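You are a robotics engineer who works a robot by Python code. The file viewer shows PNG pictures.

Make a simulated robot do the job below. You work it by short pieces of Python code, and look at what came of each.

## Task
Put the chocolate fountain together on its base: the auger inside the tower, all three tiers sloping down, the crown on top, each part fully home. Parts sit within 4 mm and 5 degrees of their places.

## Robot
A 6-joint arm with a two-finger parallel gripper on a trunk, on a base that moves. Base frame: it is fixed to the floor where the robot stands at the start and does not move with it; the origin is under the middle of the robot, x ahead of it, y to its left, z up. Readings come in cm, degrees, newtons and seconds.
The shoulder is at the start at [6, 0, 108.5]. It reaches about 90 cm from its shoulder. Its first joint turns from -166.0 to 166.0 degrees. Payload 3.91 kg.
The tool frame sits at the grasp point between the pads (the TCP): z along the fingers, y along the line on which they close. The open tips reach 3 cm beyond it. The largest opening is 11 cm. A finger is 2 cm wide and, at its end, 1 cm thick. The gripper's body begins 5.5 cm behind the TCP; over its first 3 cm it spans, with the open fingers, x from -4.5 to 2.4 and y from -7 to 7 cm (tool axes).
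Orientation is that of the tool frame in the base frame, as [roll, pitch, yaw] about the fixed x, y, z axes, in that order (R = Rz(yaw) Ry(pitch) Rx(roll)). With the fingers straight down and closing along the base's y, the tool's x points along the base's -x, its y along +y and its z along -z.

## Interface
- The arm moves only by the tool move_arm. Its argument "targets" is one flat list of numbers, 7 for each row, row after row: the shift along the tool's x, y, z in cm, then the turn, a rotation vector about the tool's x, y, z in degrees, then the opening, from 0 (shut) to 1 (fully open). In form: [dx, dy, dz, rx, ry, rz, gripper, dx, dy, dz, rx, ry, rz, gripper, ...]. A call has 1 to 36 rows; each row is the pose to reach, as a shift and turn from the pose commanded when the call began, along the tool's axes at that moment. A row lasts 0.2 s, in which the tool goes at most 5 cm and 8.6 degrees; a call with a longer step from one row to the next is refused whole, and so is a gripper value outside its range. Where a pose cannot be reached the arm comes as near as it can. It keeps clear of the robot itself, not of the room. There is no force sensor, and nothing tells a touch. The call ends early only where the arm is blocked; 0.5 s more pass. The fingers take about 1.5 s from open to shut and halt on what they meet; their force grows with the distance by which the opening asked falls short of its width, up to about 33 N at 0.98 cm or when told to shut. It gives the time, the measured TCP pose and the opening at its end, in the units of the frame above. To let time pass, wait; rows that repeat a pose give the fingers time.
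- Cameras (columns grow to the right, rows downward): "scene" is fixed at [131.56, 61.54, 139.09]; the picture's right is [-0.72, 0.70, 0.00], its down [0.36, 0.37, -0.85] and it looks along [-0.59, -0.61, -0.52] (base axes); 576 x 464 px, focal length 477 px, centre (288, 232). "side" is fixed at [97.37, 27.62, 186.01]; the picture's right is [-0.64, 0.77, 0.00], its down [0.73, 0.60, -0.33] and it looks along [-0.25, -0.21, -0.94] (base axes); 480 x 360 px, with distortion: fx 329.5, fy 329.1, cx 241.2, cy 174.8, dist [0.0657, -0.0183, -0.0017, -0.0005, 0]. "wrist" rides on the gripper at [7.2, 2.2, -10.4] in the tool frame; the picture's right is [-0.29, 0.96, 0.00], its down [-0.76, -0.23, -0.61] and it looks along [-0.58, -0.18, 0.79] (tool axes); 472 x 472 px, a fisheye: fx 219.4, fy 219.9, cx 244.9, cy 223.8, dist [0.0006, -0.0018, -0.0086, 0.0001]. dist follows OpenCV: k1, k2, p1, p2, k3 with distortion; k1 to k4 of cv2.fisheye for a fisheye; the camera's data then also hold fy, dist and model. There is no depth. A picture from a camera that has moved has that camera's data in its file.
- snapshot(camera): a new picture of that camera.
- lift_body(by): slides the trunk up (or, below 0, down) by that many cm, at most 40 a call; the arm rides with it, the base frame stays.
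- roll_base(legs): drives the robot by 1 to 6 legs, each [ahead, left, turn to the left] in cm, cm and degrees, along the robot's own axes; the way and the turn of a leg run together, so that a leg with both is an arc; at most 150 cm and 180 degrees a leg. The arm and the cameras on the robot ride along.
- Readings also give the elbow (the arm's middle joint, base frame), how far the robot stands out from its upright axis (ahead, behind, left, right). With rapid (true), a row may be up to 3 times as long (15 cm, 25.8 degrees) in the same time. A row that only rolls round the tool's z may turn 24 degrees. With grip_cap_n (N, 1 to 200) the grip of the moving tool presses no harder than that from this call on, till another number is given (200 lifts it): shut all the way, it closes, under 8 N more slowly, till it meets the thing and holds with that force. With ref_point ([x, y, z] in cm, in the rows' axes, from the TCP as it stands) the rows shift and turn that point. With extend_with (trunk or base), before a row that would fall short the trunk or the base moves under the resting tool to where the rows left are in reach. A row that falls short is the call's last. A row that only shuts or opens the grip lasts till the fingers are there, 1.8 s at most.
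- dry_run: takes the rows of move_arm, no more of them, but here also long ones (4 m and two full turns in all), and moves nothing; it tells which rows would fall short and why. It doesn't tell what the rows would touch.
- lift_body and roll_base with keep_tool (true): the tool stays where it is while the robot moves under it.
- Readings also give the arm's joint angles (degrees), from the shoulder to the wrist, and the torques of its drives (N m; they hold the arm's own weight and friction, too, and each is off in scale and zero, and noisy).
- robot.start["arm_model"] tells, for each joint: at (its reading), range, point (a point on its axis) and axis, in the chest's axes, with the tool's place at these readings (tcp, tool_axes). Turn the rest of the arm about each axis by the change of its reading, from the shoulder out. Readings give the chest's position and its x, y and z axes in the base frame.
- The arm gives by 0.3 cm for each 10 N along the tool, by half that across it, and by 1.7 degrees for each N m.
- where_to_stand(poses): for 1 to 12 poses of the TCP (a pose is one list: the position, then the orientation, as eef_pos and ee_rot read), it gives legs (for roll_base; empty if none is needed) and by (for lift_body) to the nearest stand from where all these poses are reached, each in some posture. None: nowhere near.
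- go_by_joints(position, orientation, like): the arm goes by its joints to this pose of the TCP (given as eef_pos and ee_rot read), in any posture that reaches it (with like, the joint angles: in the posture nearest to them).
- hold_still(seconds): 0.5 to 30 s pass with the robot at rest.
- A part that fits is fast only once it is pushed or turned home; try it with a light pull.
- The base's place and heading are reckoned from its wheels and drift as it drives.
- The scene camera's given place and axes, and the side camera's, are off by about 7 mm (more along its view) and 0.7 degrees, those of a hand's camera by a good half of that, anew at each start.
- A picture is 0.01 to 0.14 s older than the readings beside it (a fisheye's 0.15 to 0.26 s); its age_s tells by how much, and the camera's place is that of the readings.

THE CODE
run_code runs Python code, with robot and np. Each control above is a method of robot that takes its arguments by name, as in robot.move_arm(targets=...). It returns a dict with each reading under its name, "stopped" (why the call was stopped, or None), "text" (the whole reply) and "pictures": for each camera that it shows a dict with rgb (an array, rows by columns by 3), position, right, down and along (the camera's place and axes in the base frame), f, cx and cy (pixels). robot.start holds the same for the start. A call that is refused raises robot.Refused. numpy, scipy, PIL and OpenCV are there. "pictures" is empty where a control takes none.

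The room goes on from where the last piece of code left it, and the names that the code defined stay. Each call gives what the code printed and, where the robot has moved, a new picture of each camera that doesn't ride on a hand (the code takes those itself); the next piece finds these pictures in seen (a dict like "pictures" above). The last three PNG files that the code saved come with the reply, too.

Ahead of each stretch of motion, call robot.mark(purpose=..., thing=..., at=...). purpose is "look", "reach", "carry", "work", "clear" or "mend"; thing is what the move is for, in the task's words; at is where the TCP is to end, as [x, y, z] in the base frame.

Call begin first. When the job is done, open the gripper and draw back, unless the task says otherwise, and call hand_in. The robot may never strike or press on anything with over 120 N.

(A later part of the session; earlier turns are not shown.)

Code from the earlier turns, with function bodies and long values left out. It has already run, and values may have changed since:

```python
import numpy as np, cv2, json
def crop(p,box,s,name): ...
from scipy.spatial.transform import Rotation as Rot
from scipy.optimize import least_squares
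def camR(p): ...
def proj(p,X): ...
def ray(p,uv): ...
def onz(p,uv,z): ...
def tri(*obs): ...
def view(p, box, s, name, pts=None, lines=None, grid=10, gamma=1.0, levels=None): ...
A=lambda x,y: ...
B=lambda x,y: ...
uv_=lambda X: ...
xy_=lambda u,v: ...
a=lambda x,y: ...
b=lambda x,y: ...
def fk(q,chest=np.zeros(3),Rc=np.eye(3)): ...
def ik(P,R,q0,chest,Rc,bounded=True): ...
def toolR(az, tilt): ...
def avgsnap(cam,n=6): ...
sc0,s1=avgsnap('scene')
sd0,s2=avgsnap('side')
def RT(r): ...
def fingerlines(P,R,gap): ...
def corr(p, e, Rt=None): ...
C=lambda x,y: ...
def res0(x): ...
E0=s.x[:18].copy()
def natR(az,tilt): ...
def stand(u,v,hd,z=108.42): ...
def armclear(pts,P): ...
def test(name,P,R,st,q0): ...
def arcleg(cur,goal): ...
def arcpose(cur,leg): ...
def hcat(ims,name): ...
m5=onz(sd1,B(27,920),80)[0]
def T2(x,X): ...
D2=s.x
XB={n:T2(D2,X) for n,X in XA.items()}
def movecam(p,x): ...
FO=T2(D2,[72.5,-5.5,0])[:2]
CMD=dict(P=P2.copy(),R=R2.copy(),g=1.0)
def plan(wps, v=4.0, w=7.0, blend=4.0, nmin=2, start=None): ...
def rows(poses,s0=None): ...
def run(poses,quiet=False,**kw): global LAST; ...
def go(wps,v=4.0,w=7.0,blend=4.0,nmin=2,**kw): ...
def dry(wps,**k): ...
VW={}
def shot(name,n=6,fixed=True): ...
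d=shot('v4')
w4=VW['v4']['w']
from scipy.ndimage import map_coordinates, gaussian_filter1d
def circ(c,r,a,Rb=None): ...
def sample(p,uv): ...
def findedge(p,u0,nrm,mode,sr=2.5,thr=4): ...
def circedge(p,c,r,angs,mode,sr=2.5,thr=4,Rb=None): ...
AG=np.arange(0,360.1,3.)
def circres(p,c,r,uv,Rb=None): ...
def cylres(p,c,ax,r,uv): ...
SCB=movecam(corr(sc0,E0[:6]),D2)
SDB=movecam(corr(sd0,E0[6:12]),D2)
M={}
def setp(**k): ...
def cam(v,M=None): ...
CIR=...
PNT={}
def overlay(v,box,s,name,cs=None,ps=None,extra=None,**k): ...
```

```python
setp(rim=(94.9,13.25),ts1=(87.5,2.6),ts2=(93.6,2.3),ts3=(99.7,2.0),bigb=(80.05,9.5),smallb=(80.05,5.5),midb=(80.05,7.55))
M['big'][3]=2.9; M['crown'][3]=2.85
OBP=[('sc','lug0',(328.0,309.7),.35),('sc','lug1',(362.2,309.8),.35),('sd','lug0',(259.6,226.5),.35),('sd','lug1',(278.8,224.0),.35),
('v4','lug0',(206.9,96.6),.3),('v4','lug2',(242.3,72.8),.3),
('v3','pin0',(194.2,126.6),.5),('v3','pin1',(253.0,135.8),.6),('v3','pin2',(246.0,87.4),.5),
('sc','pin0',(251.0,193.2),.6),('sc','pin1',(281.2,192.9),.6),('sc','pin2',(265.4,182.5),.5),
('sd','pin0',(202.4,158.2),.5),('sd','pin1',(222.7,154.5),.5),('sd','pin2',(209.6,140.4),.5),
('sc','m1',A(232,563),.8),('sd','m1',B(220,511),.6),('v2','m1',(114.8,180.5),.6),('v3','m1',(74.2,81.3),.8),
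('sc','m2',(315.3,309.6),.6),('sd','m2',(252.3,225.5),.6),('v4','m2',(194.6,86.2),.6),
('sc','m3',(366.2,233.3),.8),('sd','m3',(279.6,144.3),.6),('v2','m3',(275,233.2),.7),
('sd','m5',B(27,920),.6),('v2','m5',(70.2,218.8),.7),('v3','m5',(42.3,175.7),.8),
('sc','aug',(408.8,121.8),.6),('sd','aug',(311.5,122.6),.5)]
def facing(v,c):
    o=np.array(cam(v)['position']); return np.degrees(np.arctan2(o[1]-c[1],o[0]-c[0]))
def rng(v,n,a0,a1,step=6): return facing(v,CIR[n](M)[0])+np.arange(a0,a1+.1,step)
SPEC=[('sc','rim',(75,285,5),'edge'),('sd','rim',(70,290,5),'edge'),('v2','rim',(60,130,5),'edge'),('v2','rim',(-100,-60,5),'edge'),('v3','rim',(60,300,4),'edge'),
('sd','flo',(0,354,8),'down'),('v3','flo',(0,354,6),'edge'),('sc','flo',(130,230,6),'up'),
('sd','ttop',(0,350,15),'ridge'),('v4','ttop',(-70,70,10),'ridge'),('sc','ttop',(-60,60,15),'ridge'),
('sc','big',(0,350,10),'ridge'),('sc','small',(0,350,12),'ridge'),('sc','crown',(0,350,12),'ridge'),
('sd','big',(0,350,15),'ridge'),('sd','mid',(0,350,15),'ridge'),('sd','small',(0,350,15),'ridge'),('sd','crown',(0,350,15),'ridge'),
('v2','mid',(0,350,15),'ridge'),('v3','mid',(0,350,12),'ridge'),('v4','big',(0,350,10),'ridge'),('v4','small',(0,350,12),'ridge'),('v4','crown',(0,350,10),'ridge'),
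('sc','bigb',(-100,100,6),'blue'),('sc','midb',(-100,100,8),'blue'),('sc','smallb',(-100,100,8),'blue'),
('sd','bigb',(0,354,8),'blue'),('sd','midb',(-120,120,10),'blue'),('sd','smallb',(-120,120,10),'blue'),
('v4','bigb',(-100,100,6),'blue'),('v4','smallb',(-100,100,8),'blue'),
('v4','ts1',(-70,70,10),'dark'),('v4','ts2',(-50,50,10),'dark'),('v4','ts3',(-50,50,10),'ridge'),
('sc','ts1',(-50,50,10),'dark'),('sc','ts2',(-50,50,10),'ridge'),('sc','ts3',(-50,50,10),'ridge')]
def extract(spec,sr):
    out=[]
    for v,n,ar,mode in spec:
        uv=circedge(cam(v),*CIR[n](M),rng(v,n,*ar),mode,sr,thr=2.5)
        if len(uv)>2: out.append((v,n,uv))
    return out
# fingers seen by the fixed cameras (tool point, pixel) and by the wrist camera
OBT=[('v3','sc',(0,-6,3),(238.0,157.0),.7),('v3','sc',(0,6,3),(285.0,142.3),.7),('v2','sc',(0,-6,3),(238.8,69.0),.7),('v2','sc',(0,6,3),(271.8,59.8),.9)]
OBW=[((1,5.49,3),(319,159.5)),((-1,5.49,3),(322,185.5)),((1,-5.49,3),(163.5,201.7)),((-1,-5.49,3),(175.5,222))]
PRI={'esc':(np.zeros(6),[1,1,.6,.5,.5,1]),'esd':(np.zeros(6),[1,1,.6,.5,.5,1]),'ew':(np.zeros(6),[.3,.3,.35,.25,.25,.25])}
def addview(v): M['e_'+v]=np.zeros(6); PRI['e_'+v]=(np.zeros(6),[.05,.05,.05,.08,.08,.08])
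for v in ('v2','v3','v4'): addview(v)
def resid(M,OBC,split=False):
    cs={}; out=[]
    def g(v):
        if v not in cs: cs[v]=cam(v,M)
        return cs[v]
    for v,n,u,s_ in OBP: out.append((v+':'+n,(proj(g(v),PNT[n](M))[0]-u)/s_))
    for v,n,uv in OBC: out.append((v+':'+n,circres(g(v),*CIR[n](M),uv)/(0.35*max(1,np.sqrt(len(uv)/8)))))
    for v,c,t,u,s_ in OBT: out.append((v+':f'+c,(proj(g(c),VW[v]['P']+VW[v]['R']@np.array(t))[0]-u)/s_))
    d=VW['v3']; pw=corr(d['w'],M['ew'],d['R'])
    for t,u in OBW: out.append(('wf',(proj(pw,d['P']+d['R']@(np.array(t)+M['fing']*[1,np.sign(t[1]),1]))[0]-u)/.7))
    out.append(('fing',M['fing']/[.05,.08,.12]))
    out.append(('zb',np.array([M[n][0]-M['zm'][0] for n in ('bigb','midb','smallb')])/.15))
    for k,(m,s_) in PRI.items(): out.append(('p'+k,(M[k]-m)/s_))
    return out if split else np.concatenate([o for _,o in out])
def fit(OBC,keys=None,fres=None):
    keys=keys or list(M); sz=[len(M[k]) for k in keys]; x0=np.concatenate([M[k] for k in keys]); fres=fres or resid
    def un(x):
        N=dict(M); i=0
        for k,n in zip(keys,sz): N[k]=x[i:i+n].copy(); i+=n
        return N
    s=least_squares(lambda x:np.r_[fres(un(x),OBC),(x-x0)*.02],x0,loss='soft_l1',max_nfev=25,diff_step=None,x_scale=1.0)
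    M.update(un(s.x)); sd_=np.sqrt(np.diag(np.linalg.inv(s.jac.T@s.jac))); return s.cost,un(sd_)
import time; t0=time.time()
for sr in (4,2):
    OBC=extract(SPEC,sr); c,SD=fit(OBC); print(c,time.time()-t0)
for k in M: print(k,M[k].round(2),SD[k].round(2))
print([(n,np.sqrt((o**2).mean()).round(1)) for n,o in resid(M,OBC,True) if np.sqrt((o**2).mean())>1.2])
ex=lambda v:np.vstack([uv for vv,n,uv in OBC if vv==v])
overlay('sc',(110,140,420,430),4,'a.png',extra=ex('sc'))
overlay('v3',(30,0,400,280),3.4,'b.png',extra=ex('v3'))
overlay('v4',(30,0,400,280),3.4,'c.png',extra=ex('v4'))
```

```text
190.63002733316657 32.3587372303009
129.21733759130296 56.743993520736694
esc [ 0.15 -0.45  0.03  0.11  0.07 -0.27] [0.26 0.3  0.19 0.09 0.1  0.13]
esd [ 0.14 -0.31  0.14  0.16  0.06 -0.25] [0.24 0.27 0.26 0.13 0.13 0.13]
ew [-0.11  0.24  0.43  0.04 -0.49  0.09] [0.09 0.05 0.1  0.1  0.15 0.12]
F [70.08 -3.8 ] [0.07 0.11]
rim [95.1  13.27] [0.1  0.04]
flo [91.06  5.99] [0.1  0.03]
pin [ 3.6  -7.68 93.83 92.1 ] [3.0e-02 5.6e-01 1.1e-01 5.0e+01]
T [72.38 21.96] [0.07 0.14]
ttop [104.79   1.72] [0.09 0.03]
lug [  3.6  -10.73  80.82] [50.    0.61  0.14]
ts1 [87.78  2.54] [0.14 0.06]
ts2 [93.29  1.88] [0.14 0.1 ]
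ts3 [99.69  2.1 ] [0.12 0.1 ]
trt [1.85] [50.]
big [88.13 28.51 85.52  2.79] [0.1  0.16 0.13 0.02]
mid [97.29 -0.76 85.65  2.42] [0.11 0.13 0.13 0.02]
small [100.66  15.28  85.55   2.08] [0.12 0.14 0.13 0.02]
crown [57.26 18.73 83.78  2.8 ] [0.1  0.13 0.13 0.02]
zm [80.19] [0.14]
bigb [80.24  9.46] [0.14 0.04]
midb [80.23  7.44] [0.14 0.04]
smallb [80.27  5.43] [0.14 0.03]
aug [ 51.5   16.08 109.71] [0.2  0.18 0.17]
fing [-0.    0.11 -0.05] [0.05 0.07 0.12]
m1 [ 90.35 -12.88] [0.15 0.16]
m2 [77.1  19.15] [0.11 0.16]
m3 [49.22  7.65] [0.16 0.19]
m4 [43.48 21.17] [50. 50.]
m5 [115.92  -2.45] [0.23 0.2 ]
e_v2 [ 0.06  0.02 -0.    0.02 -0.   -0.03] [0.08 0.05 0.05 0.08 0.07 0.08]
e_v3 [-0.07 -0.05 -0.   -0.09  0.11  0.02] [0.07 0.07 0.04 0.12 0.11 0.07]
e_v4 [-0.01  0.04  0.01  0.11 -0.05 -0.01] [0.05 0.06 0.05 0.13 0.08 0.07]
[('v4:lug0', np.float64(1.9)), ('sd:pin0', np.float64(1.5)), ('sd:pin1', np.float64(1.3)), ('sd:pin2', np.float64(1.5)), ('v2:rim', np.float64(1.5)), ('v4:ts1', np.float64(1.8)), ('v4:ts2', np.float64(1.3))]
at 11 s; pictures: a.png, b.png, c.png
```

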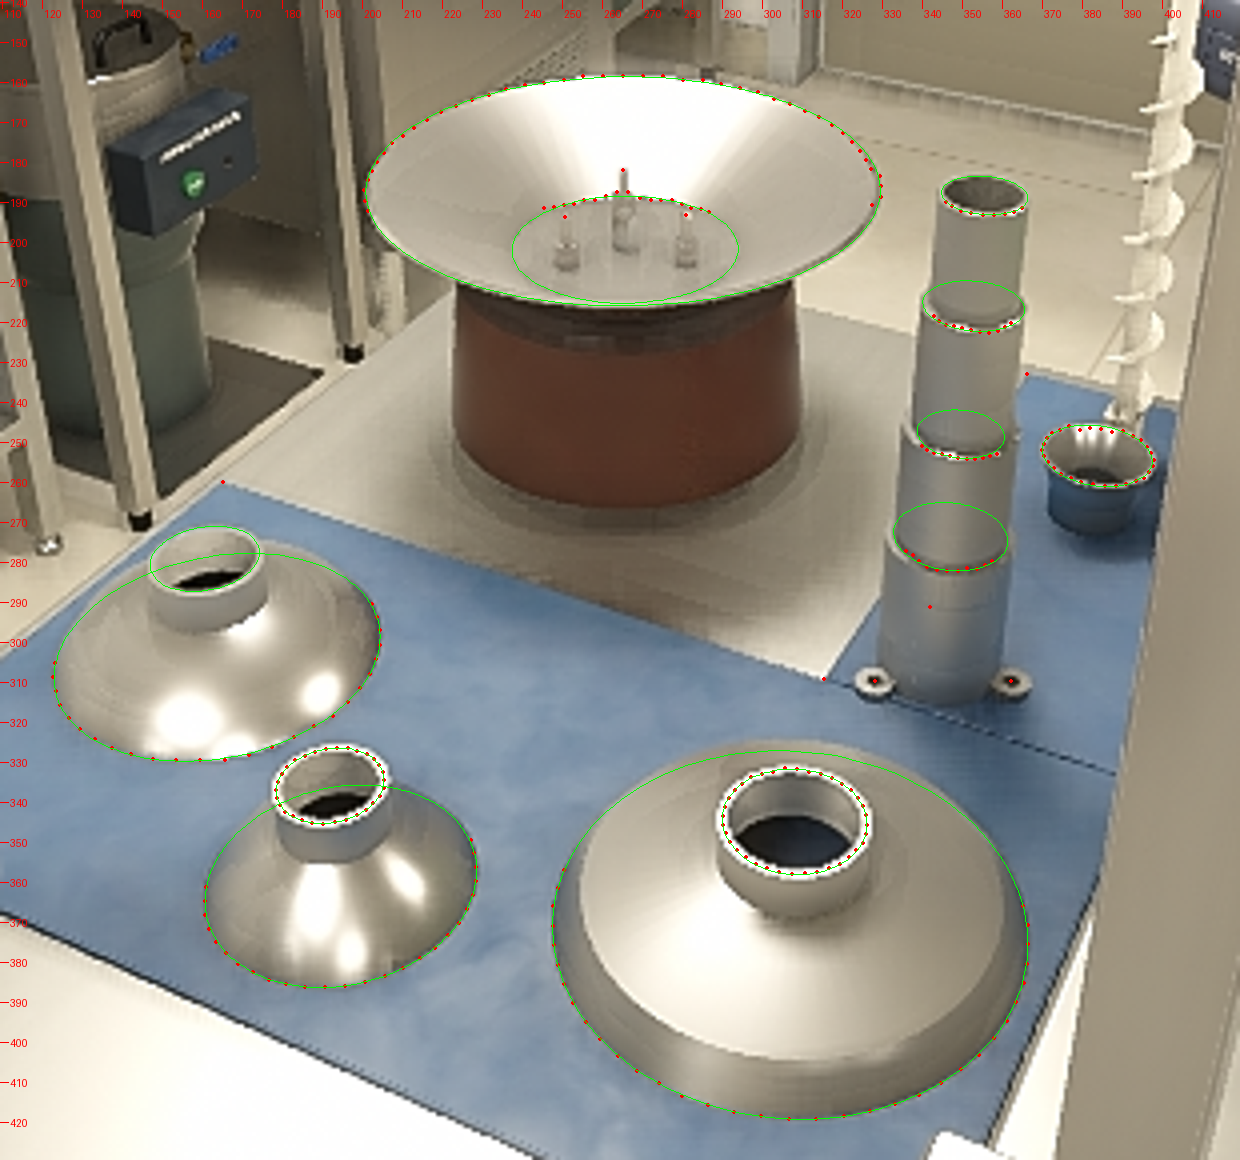

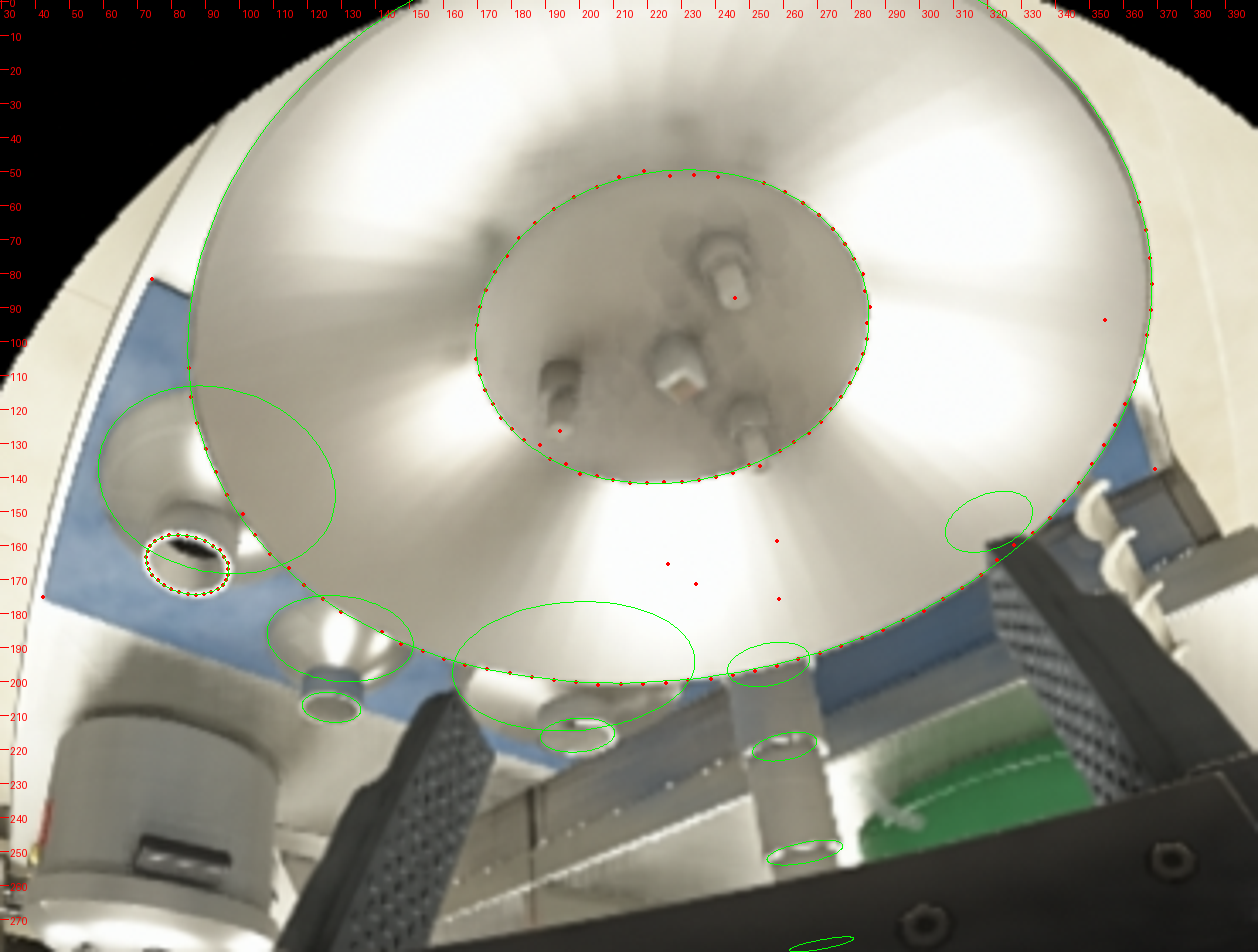

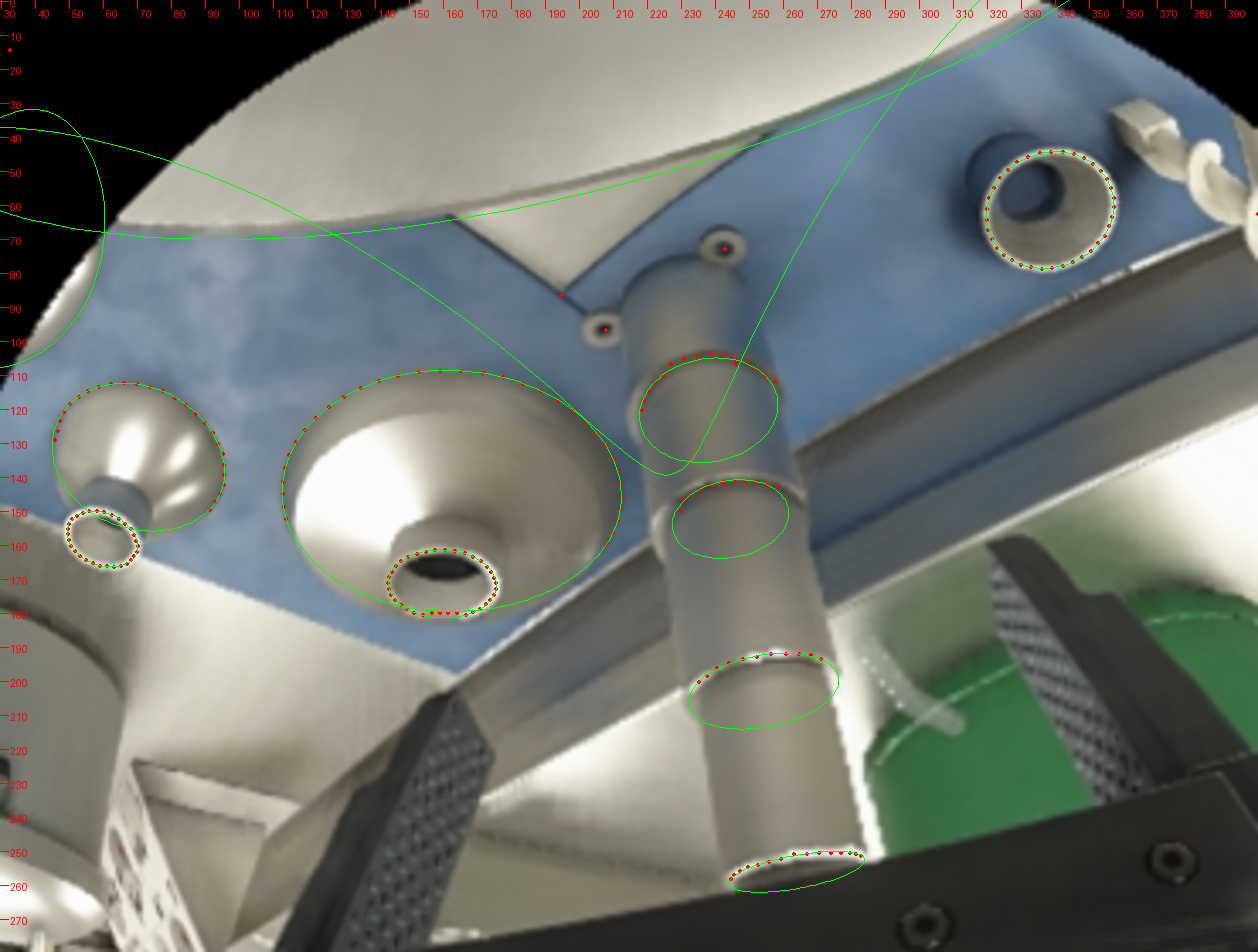

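```python
Pg=np.array([M['T'][0],M['T'][1]-0.4,103.35]); Rg=natR(90,60)
robot.mark(purpose='reach',thing='tower',at=list(map(float,Pg.round(1))))
ps=plan([(Pg,Rg,0.5)],v=2.0)
ps+=[(Pg,Rg,0.5),(Pg,Rg,0.0)]
r=run(ps)
d=shot('v5'); addview('v5')
overlay('v5',(130,0,360,280),4.2,'a.png',cs=['ts1','ts3','ttop','crown','big'])
overlay('v5.sc',(290,110,410,330),5.5,'b.png',cs=['ts1','ts3','ttop'])
```

```text
t 13.8 stopped None P [ 72.55  21.48 103.29] dP [ 0.17 -0.08 -0.06] dR [0.2  0.26 0.15] gap 3.6 
 q [14.5, 61.5, 0.0, 35.9, 1.2, 52.4, -2.1] tq [0.31, -24.09, -0.61, -8.08, -0.01, -0.46, -0.07] chest [72.4, -58.11, 108.49]
at 14 s; pictures: scene, side, a.png, b.png
```

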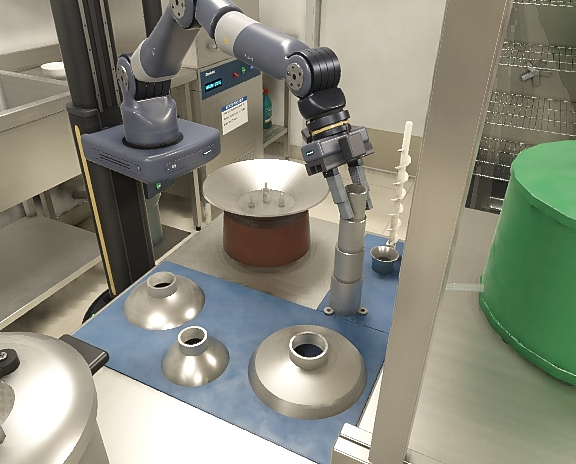

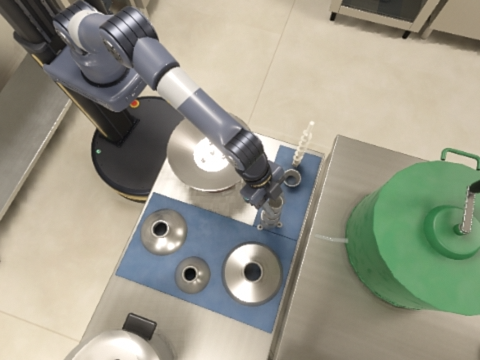

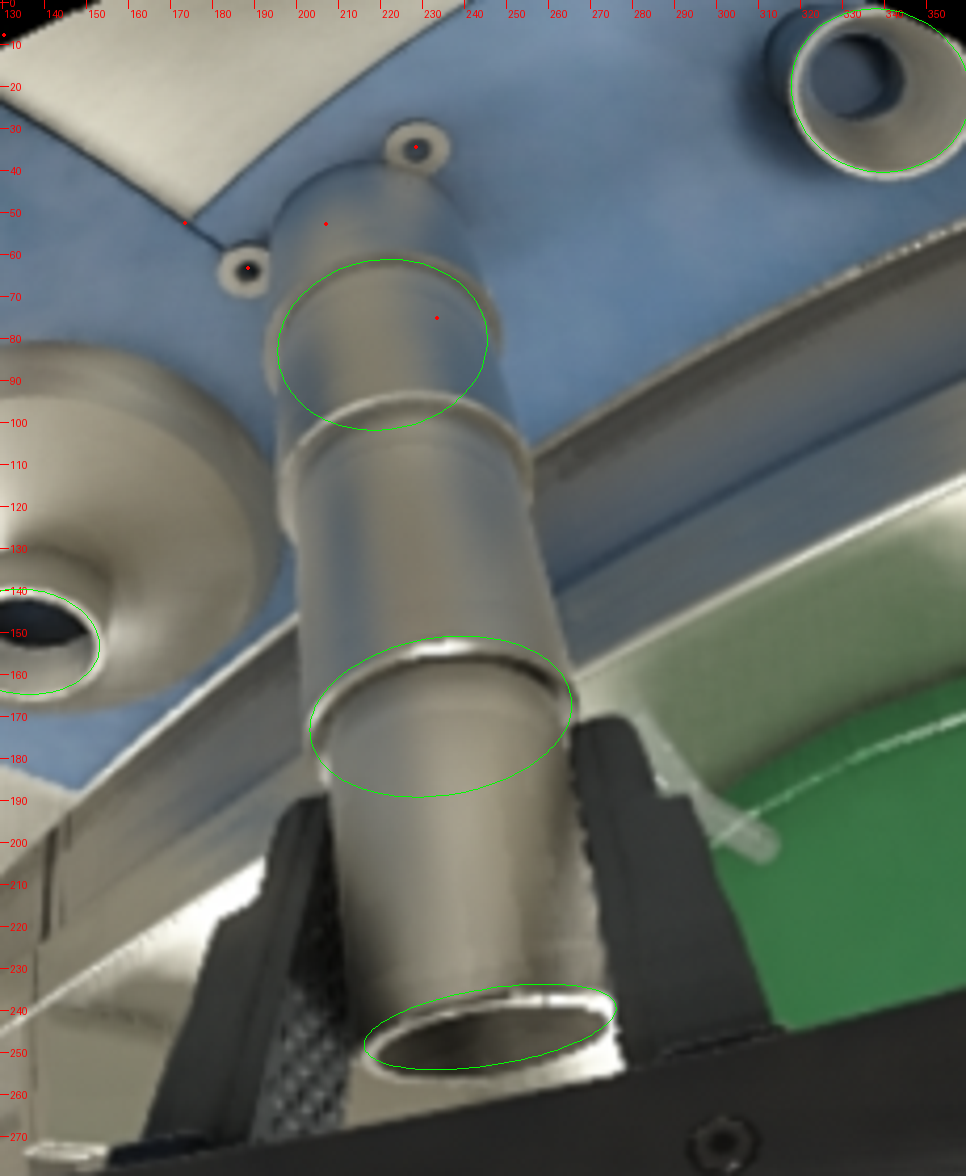

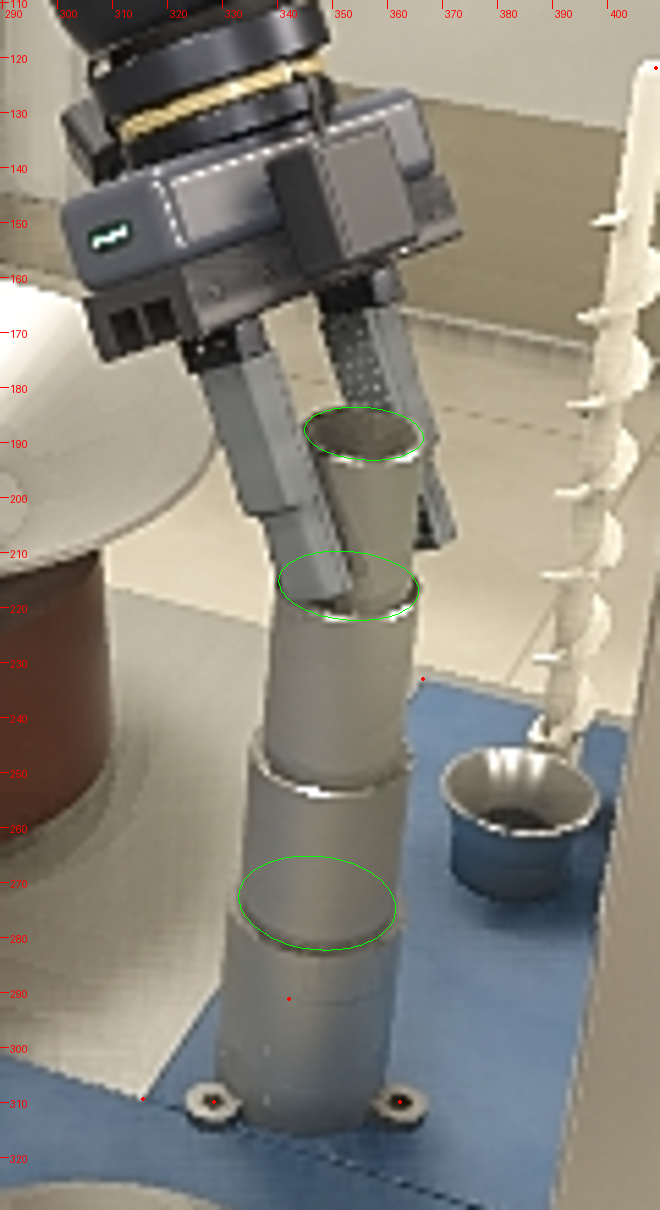

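```python
Rh=natR(93.05,60)
off=Rot.from_euler('z',3.05,degrees=True).as_matrix()@(Pg-np.r_[M['T'],80.2])
Ph=np.r_[M['F'],94.9]+off; print(Ph)
wp=[(Pg+[0,0,4],Rg,0),((72,16,121.3),natR(91,60),0),((Ph[0],Ph[1],121.3),Rh,0),(Ph,Rh,0)]
dry(wp,v=3.2)
robot.mark(purpose='carry',thing='tower',at=list(map(float,Ph.round(1))))
go(wp,v=3.2)
d=shot('v6'); addview('v6')
overlay('v6',(150,0,290,130),8,'a.png',cs=['flo'],ps=['pin0','pin1','pin2'])
overlay('v6.sc',(225,150,305,220),14,'b.png',cs=['flo'],ps=['pin0','pin1','pin2'],grid=5)
overlay('v6.sd',(180,100,250,180),13,'c.png',cs=['flo'],ps=['pin0','pin1','pin2'],grid=5)
```

```text
[ 70.10531224  -4.19868669 118.05      ]
16 every row is in reach
t 18.1 stopped None P [ 70.28  -4.38 117.94] dP [ 0.17 -0.18 -0.11] dR [ 0.4   0.02 -0.15] gap 3.6 
 q [12.8, 12.9, 0.0, 87.4, 1.7, 49.4, -3.3] tq [-0.06, -13.37, -0.55, -9.66, 0.22, -0.97, -0.04] chest [72.4, -58.18, 108.49]
at 18 s; pictures: scene, side, a.png, b.png, c.png
```

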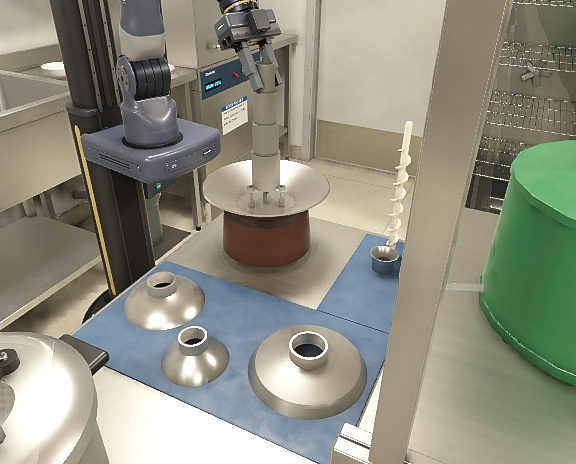

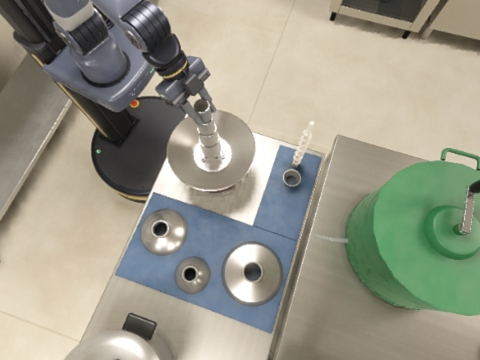

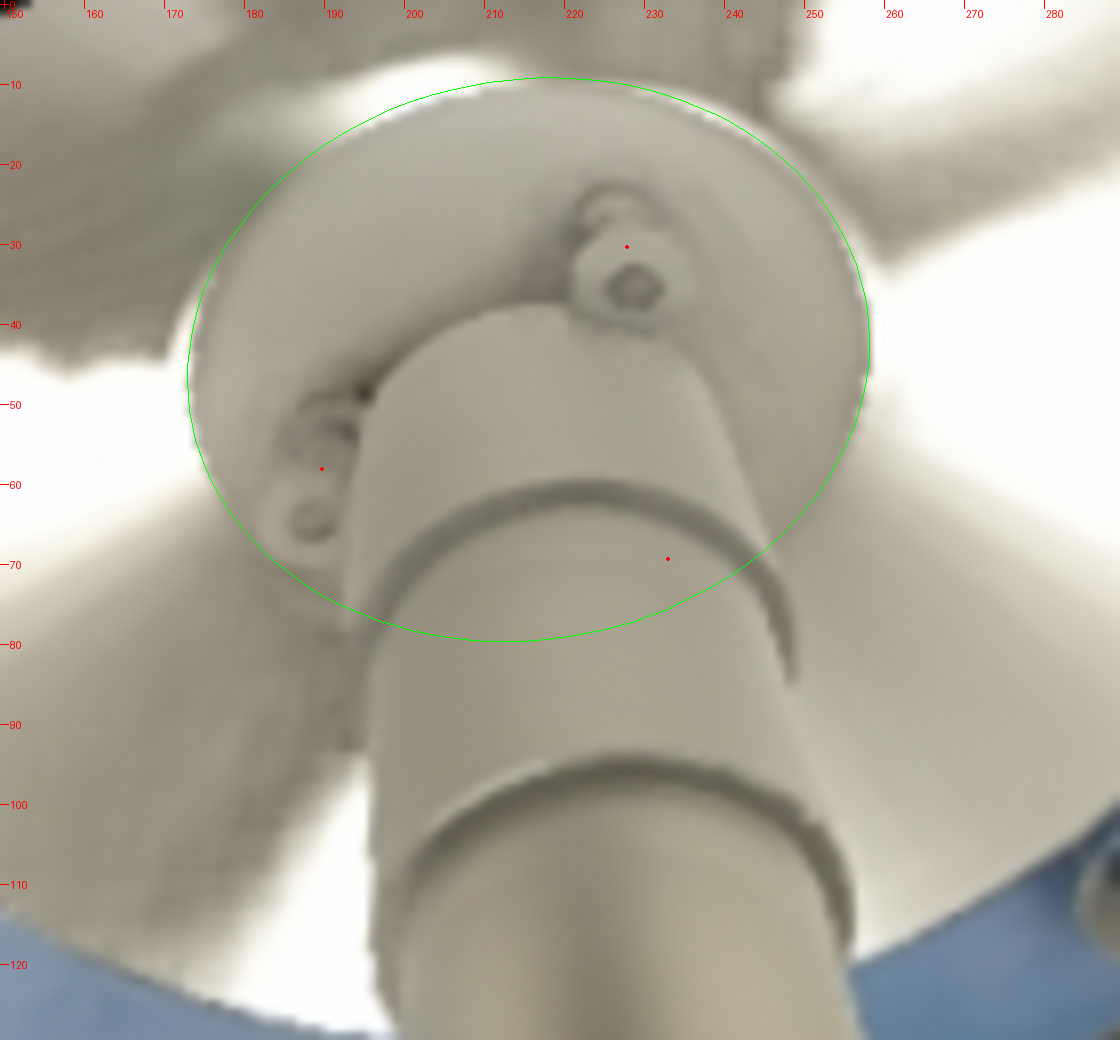

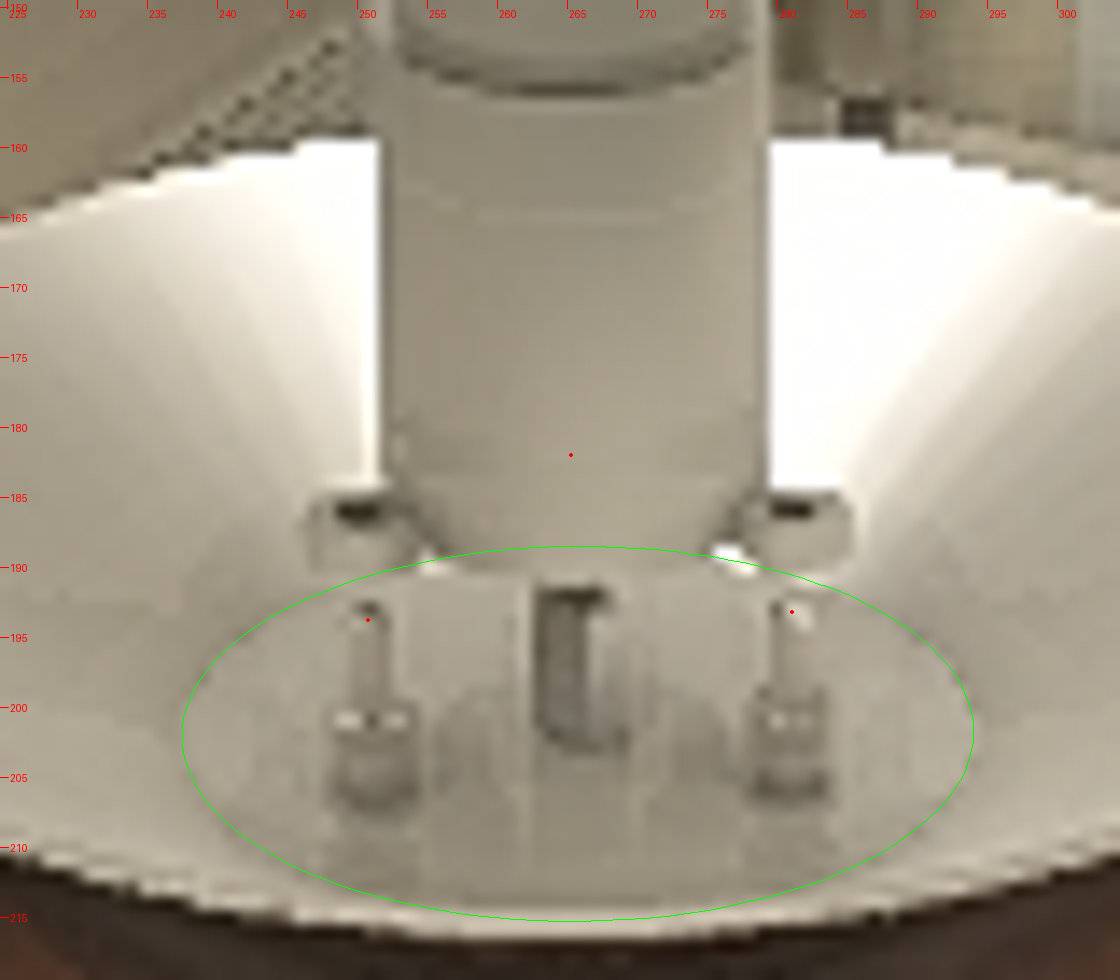

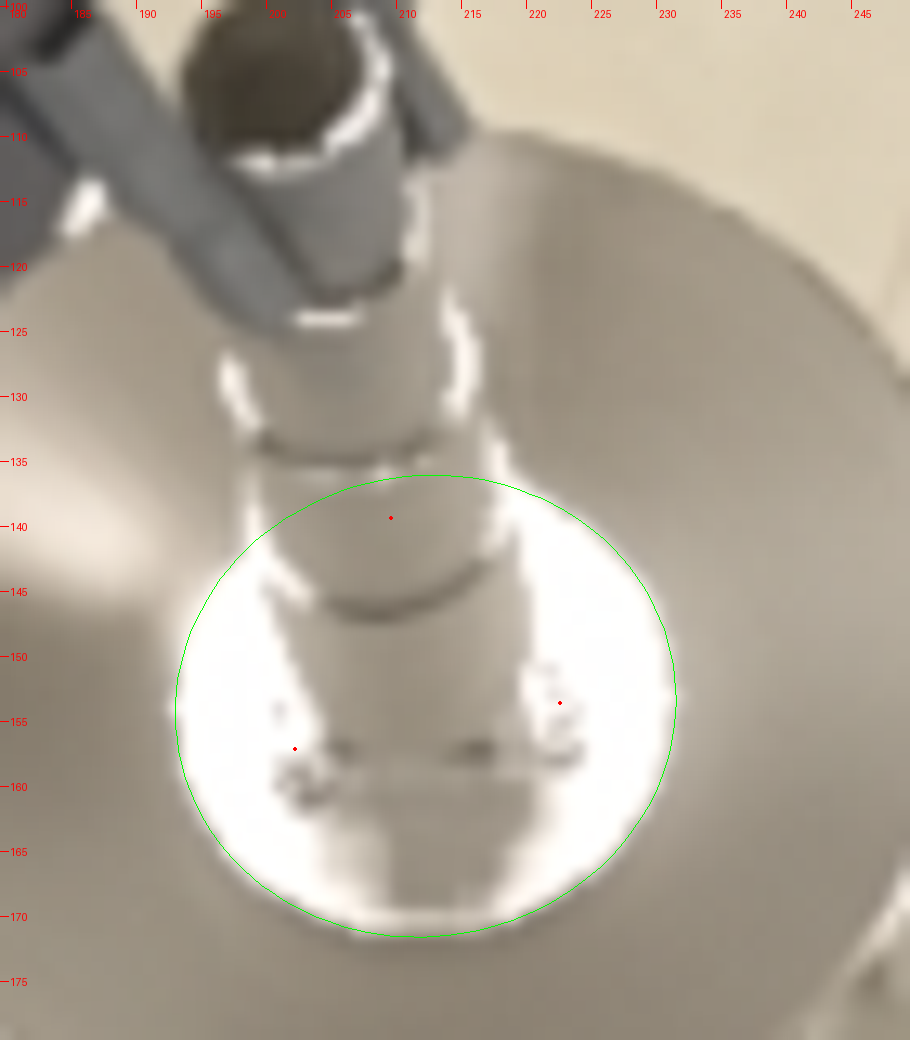

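```python
OBP=[o for o in OBP if not(o[0]=='sd' and o[1].startswith('pin'))]
SPEC=[s_ for s_ in SPEC if not s_[1].startswith('ts')]
SPEC+=[('v6','flo',(-115,115,5),'up'),('v6','rim',(90,150,4),'edge'),('v6','rim',(210,270,4),'edge'),('v5','crown',(0,350,10),'ridge'),('v5','big',(0,350,10),'ridge'),('v5','small',(0,350,12),'ridge'),('v5','bigb',(-100,100,6),'blue')]
OBP+=[('v5','m2',(174.2,52.3),.7)]
setp(H=(*M['F'],95.4,-7.7))
for k in range(3): PNT['hl%d'%k]=(lambda k:lambda M:circ(M['H'][:3],M['pin'][0],M['H'][3]+120*k)[0])(k)
OBP+=[('v6','hl0',(188.4,64.6),.3),('v6','hl2',(228.7,35.4),.3),('sc','hl0',(250.1,185.9),.35),('sc','hl1',(281.0,185.7),.35),('sd','hl0',(201,154.1),.6),('sd','hl1',(221.6,150.9),.6)]
for v in ('v2','v3','v4','v5','v6'): PRI['e_'+v]=(np.zeros(6),[.07,.07,.07,.13,.13,.13])
keys=[k for k in M if k not in('ts1','ts2','ts3','trt','m4')]
OBC=extract(SPEC,2.5); c,SD=fit(OBC,keys); print(c)
for k in keys: print(k,M[k].round(2),SD[k].round(2))
print([(n,o.round(1)) for n,o in resid(M,OBC,True) if 'hl' in n or 'pin' in n])
overlay('v6',(0,0,472,280),2.7,'a.png',cs=['flo','rim'],ps=['pin0','pin1','pin2','hl0','hl2'],extra=ex('v6'))
p=cam('v6'); L=[proj(p,circ(circ((*M['F'],M['flo'][0]),M['pin'][0],M['pin'][1]+120*k)[0],.6,AG)) for k in (0,2)]+[proj(p,circ(circ((*M['F'],M['H'][2]),M['pin'][0],M['pin'][1]+120*k)[0],.42,AG)) for k in (0,2)]
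view(p,(175,12,245,78),16,'b.png',lines=L,grid=5,levels=(100,200))
```

```text
121.40076559524327
esc [ 0.02 -0.41  0.03  0.13  0.09 -0.18] [0.26 0.28 0.2  0.1  0.1  0.14]
esd [ 0.26 -0.24  0.04  0.16  0.16 -0.2 ] [0.25 0.27 0.25 0.13 0.13 0.14]
ew [-0.15  0.2   0.42 -0.04 -0.37  0.  ] [0.1  0.05 0.1  0.11 0.15 0.13]
F [70.07 -3.78] [0.07 0.11]
rim [95.12 13.22] [0.1  0.05]
flo [91.07  5.99] [0.1  0.02]
pin [ 3.61 -7.63 93.87 92.1 ] [2.0e-02 5.4e-01 1.0e-01 5.0e+01]
T [72.42 22.01] [0.08 0.13]
ttop [104.86   1.72] [0.09 0.03]
lug [  3.6  -10.88  80.93] [50.    0.53  0.14]
big [88.08 28.57 85.6   2.78] [0.1  0.15 0.13 0.02]
mid [97.27 -0.67 85.62  2.42] [0.11 0.14 0.13 0.02]
small [100.62  15.37  85.62   2.08] [0.12 0.14 0.13 0.02]
crown [57.26 18.78 83.86  2.79] [0.1  0.13 0.14 0.02]
zm [80.22] [0.14]
bigb [80.32  9.45] [0.14 0.03]
midb [80.28  7.44] [0.14 0.04]
smallb [80.34  5.42] [0.14 0.03]
aug [ 51.57  16.12 109.77] [0.2  0.18 0.17]
fing [-0.01  0.1  -0.07] [0.05 0.07 0.13]
m1 [ 90.33 -12.81] [0.15 0.17]
m2 [77.06 19.18] [0.09 0.15]
m3 [49.21  7.65] [0.16 0.19]
m5 [115.84  -2.34] [0.22 0.21]
e_v2 [ 0.14  0.06 -0.02  0.09  0.   -0.02] [0.13 0.09 0.07 0.13 0.11 0.11]
e_v3 [-0.08 -0.02 -0.03 -0.07  0.12  0.04] [0.07 0.06 0.06 0.12 0.12 0.11]
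e_v4 [-0.04  0.05  0.03  0.29 -0.03 -0.06] [0.06 0.07 0.06 0.16 0.09 0.1 ]
e_v5 [ 0.02  0.   -0.05 -0.02 -0.01  0.  ] [0.06 0.06 0.06 0.11 0.1  0.09]
e_v6 [-0.03 -0.06  0.13 -0.04  0.03  0.01] [0.06 0.08 0.08 0.12 0.11 0.13]
H [70.19 -3.72 95.7  -8.05] [0.07 0.11 0.1  0.54]
[('v3:pin0', array([-0.3, -0.2])), ('v3:pin1', array([0.3, 1.7])), ('v3:pin2', array([-0.2, -0.5])), ('sc:pin0', array([-0.4,  0.8])), ('sc:pin1', array([-0.1,  0.4])), ('sc:pin2', array([-0.2, -1.2])), ('v6:hl0', array([ 0.3, -0.5])), ('v6:hl2', array([-0.2,  0.2])), ('sc:hl0', array([ 0.1, -0.1])), ('sc:hl1', array([-0.4, -0.6])), ('sd:hl0', array([0.3, 1.4])), ('sd:hl1', array([0.8, 0.9]))]
at 18 s; pictures: a.png, b.png
```

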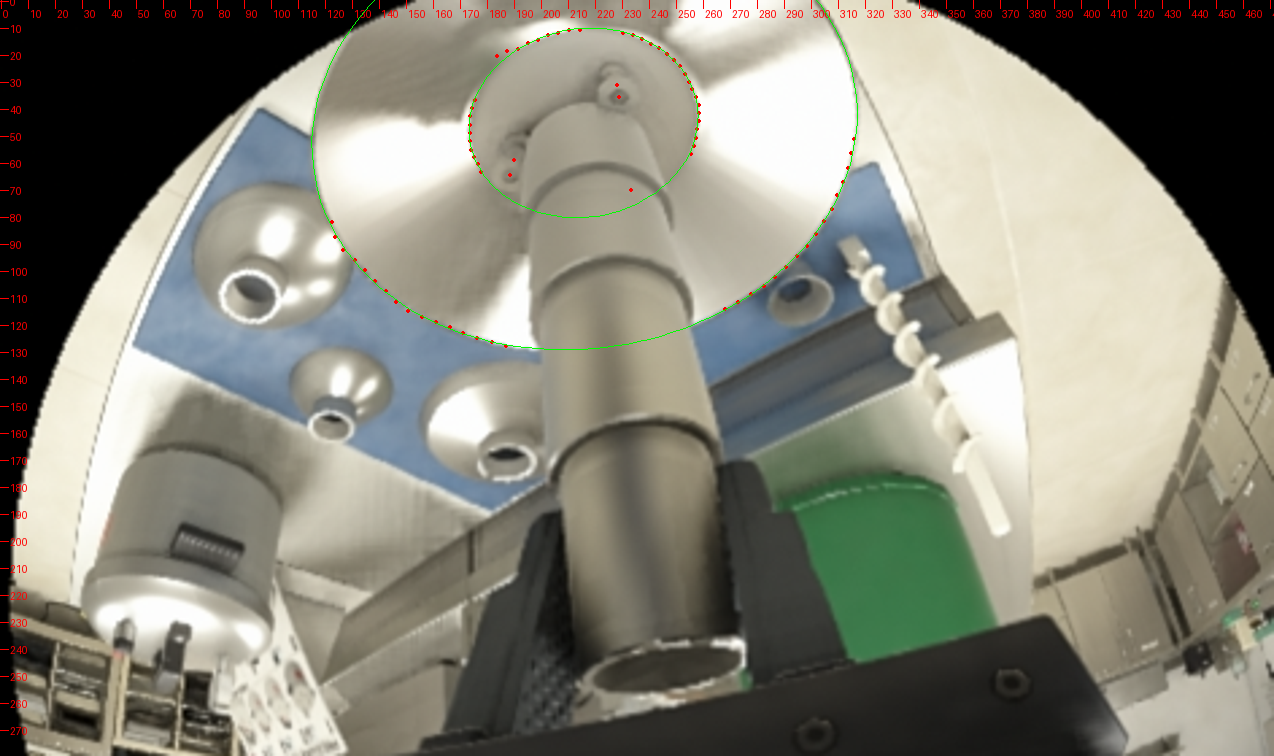

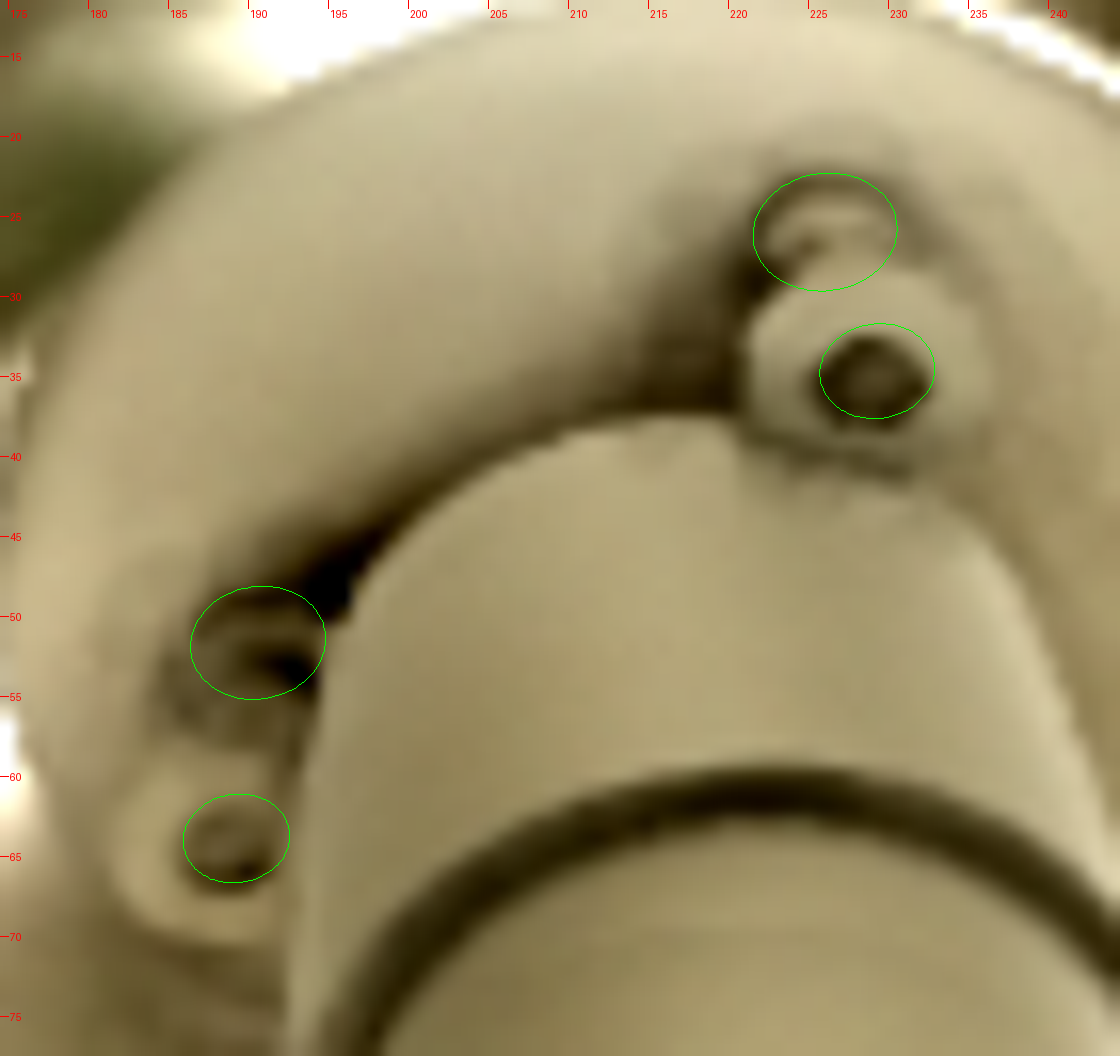

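```python
Rh2=natR(93.45,60); Pa=CMD['P']+[-.11,-.05,-.55]; Pb=Pa+[0,0,-1.15]
robot.mark(purpose='carry',thing='tower',at=list(map(float,(Pb+[0,0,-1.2]).round(1))))
ps=[(CMD['P']+[-.07,-.03,-.2],Rh2,0),(Pa,Rh2,0),(Pa+[0,0,-.3],Rh2,0),(Pa+[0,0,-.6],Rh2,0),(Pa+[0,0,-.9],Rh2,0),(Pb,Rh2,0)]
run(ps)
d=shot('v7'); addview('v7')
i1=overlay('v7',(170,5,250,80),9,None,cs=['flo'],ps=['pin0','pin2'],grid=5,levels=(80,220))
i2=overlay('v7.sc',(235,165,295,220),11,None,cs=[],ps=['pin0','pin1'],grid=5)
hcat([i1,i2],'a.png')
```

```text
t 19.6 stopped None P [ 70.09  -4.41 116.21] dP [ 0.09 -0.16 -0.14] dR [ 0.4  -0.06 -0.1 ] gap 3.6 
 q [12.6, 13.6, 0.0, 89.6, 2.0, 46.6, -4.0] tq [-0.32, -12.68, -0.63, -9.89, 0.2, -0.82, -0.05] chest [72.4, -58.18, 108.49]
at 20 s; pictures: scene, side, a.png
```

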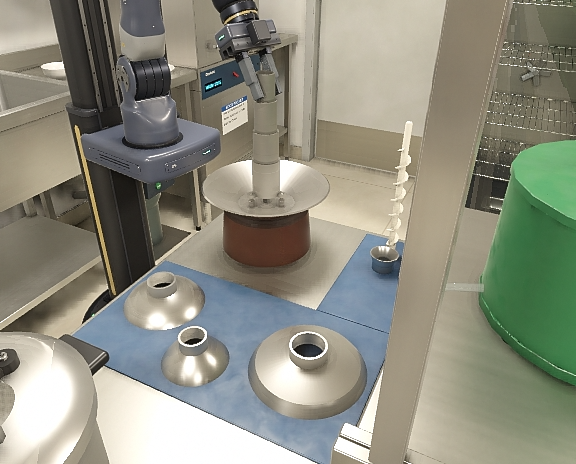

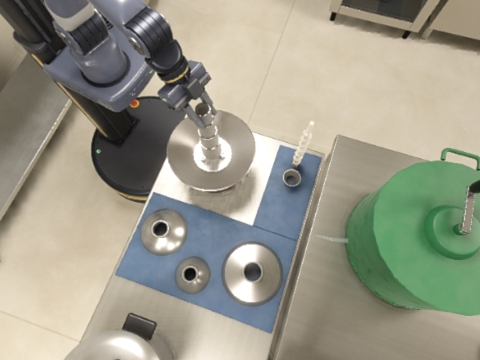

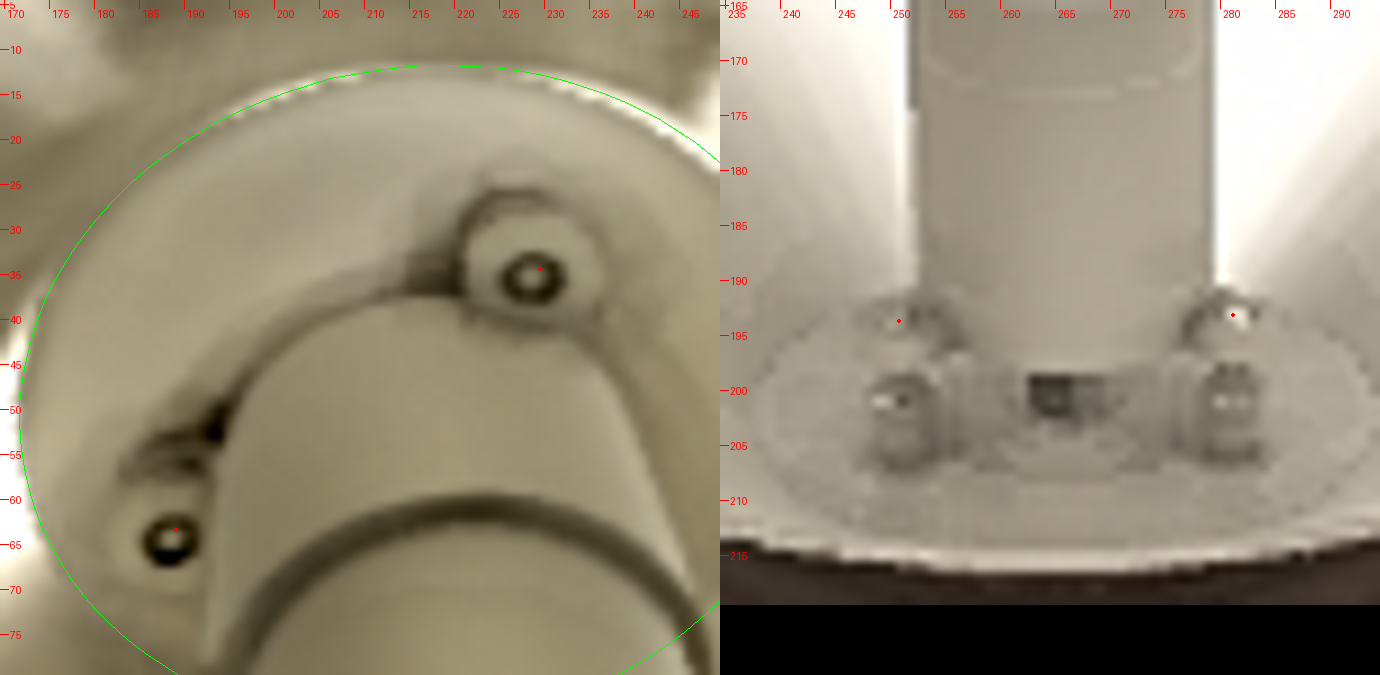

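```python
Pc=CMD['P'].copy()
robot.mark(purpose='work',thing='tower',at=list(map(float,(Pc+[0,0,-1.45]).round(1))))
run([(Pc+[0,0,-z],Rh2,0) for z in (.35,.75,1.1,1.3,1.45)])
d=shot('v8'); addview('v8')
i1=overlay('v8',(170,5,250,80),9,None,cs=['flo'],ps=['pin0','pin2'],grid=5,levels=(80,220))
i2=overlay('v8.sc',(235,165,295,220),11,None,cs=[],ps=['pin0','pin1'],grid=5)
hcat([i1,i2],'a.png')
hcat([overlay(v,(180,140,320,280),4.5,None,cs=[],ps=[]) for v in ('v7','v8')],'b.png')
```

```text
t 20.9 stopped None P [ 70.13  -4.36 115.35] dP [ 0.13 -0.11  0.45] dR [ 0.5   0.03 -0.05] gap 3.6 
 q [12.8, 14.2, 0.0, 90.6, 2.4, 44.8, -4.4] tq [-0.19, -5.66, -0.46, -2.98, -0.21, 0.32, 0.16] chest [72.32, -58.49, 108.55]
at 21 s; pictures: scene, side, a.png, b.png
```

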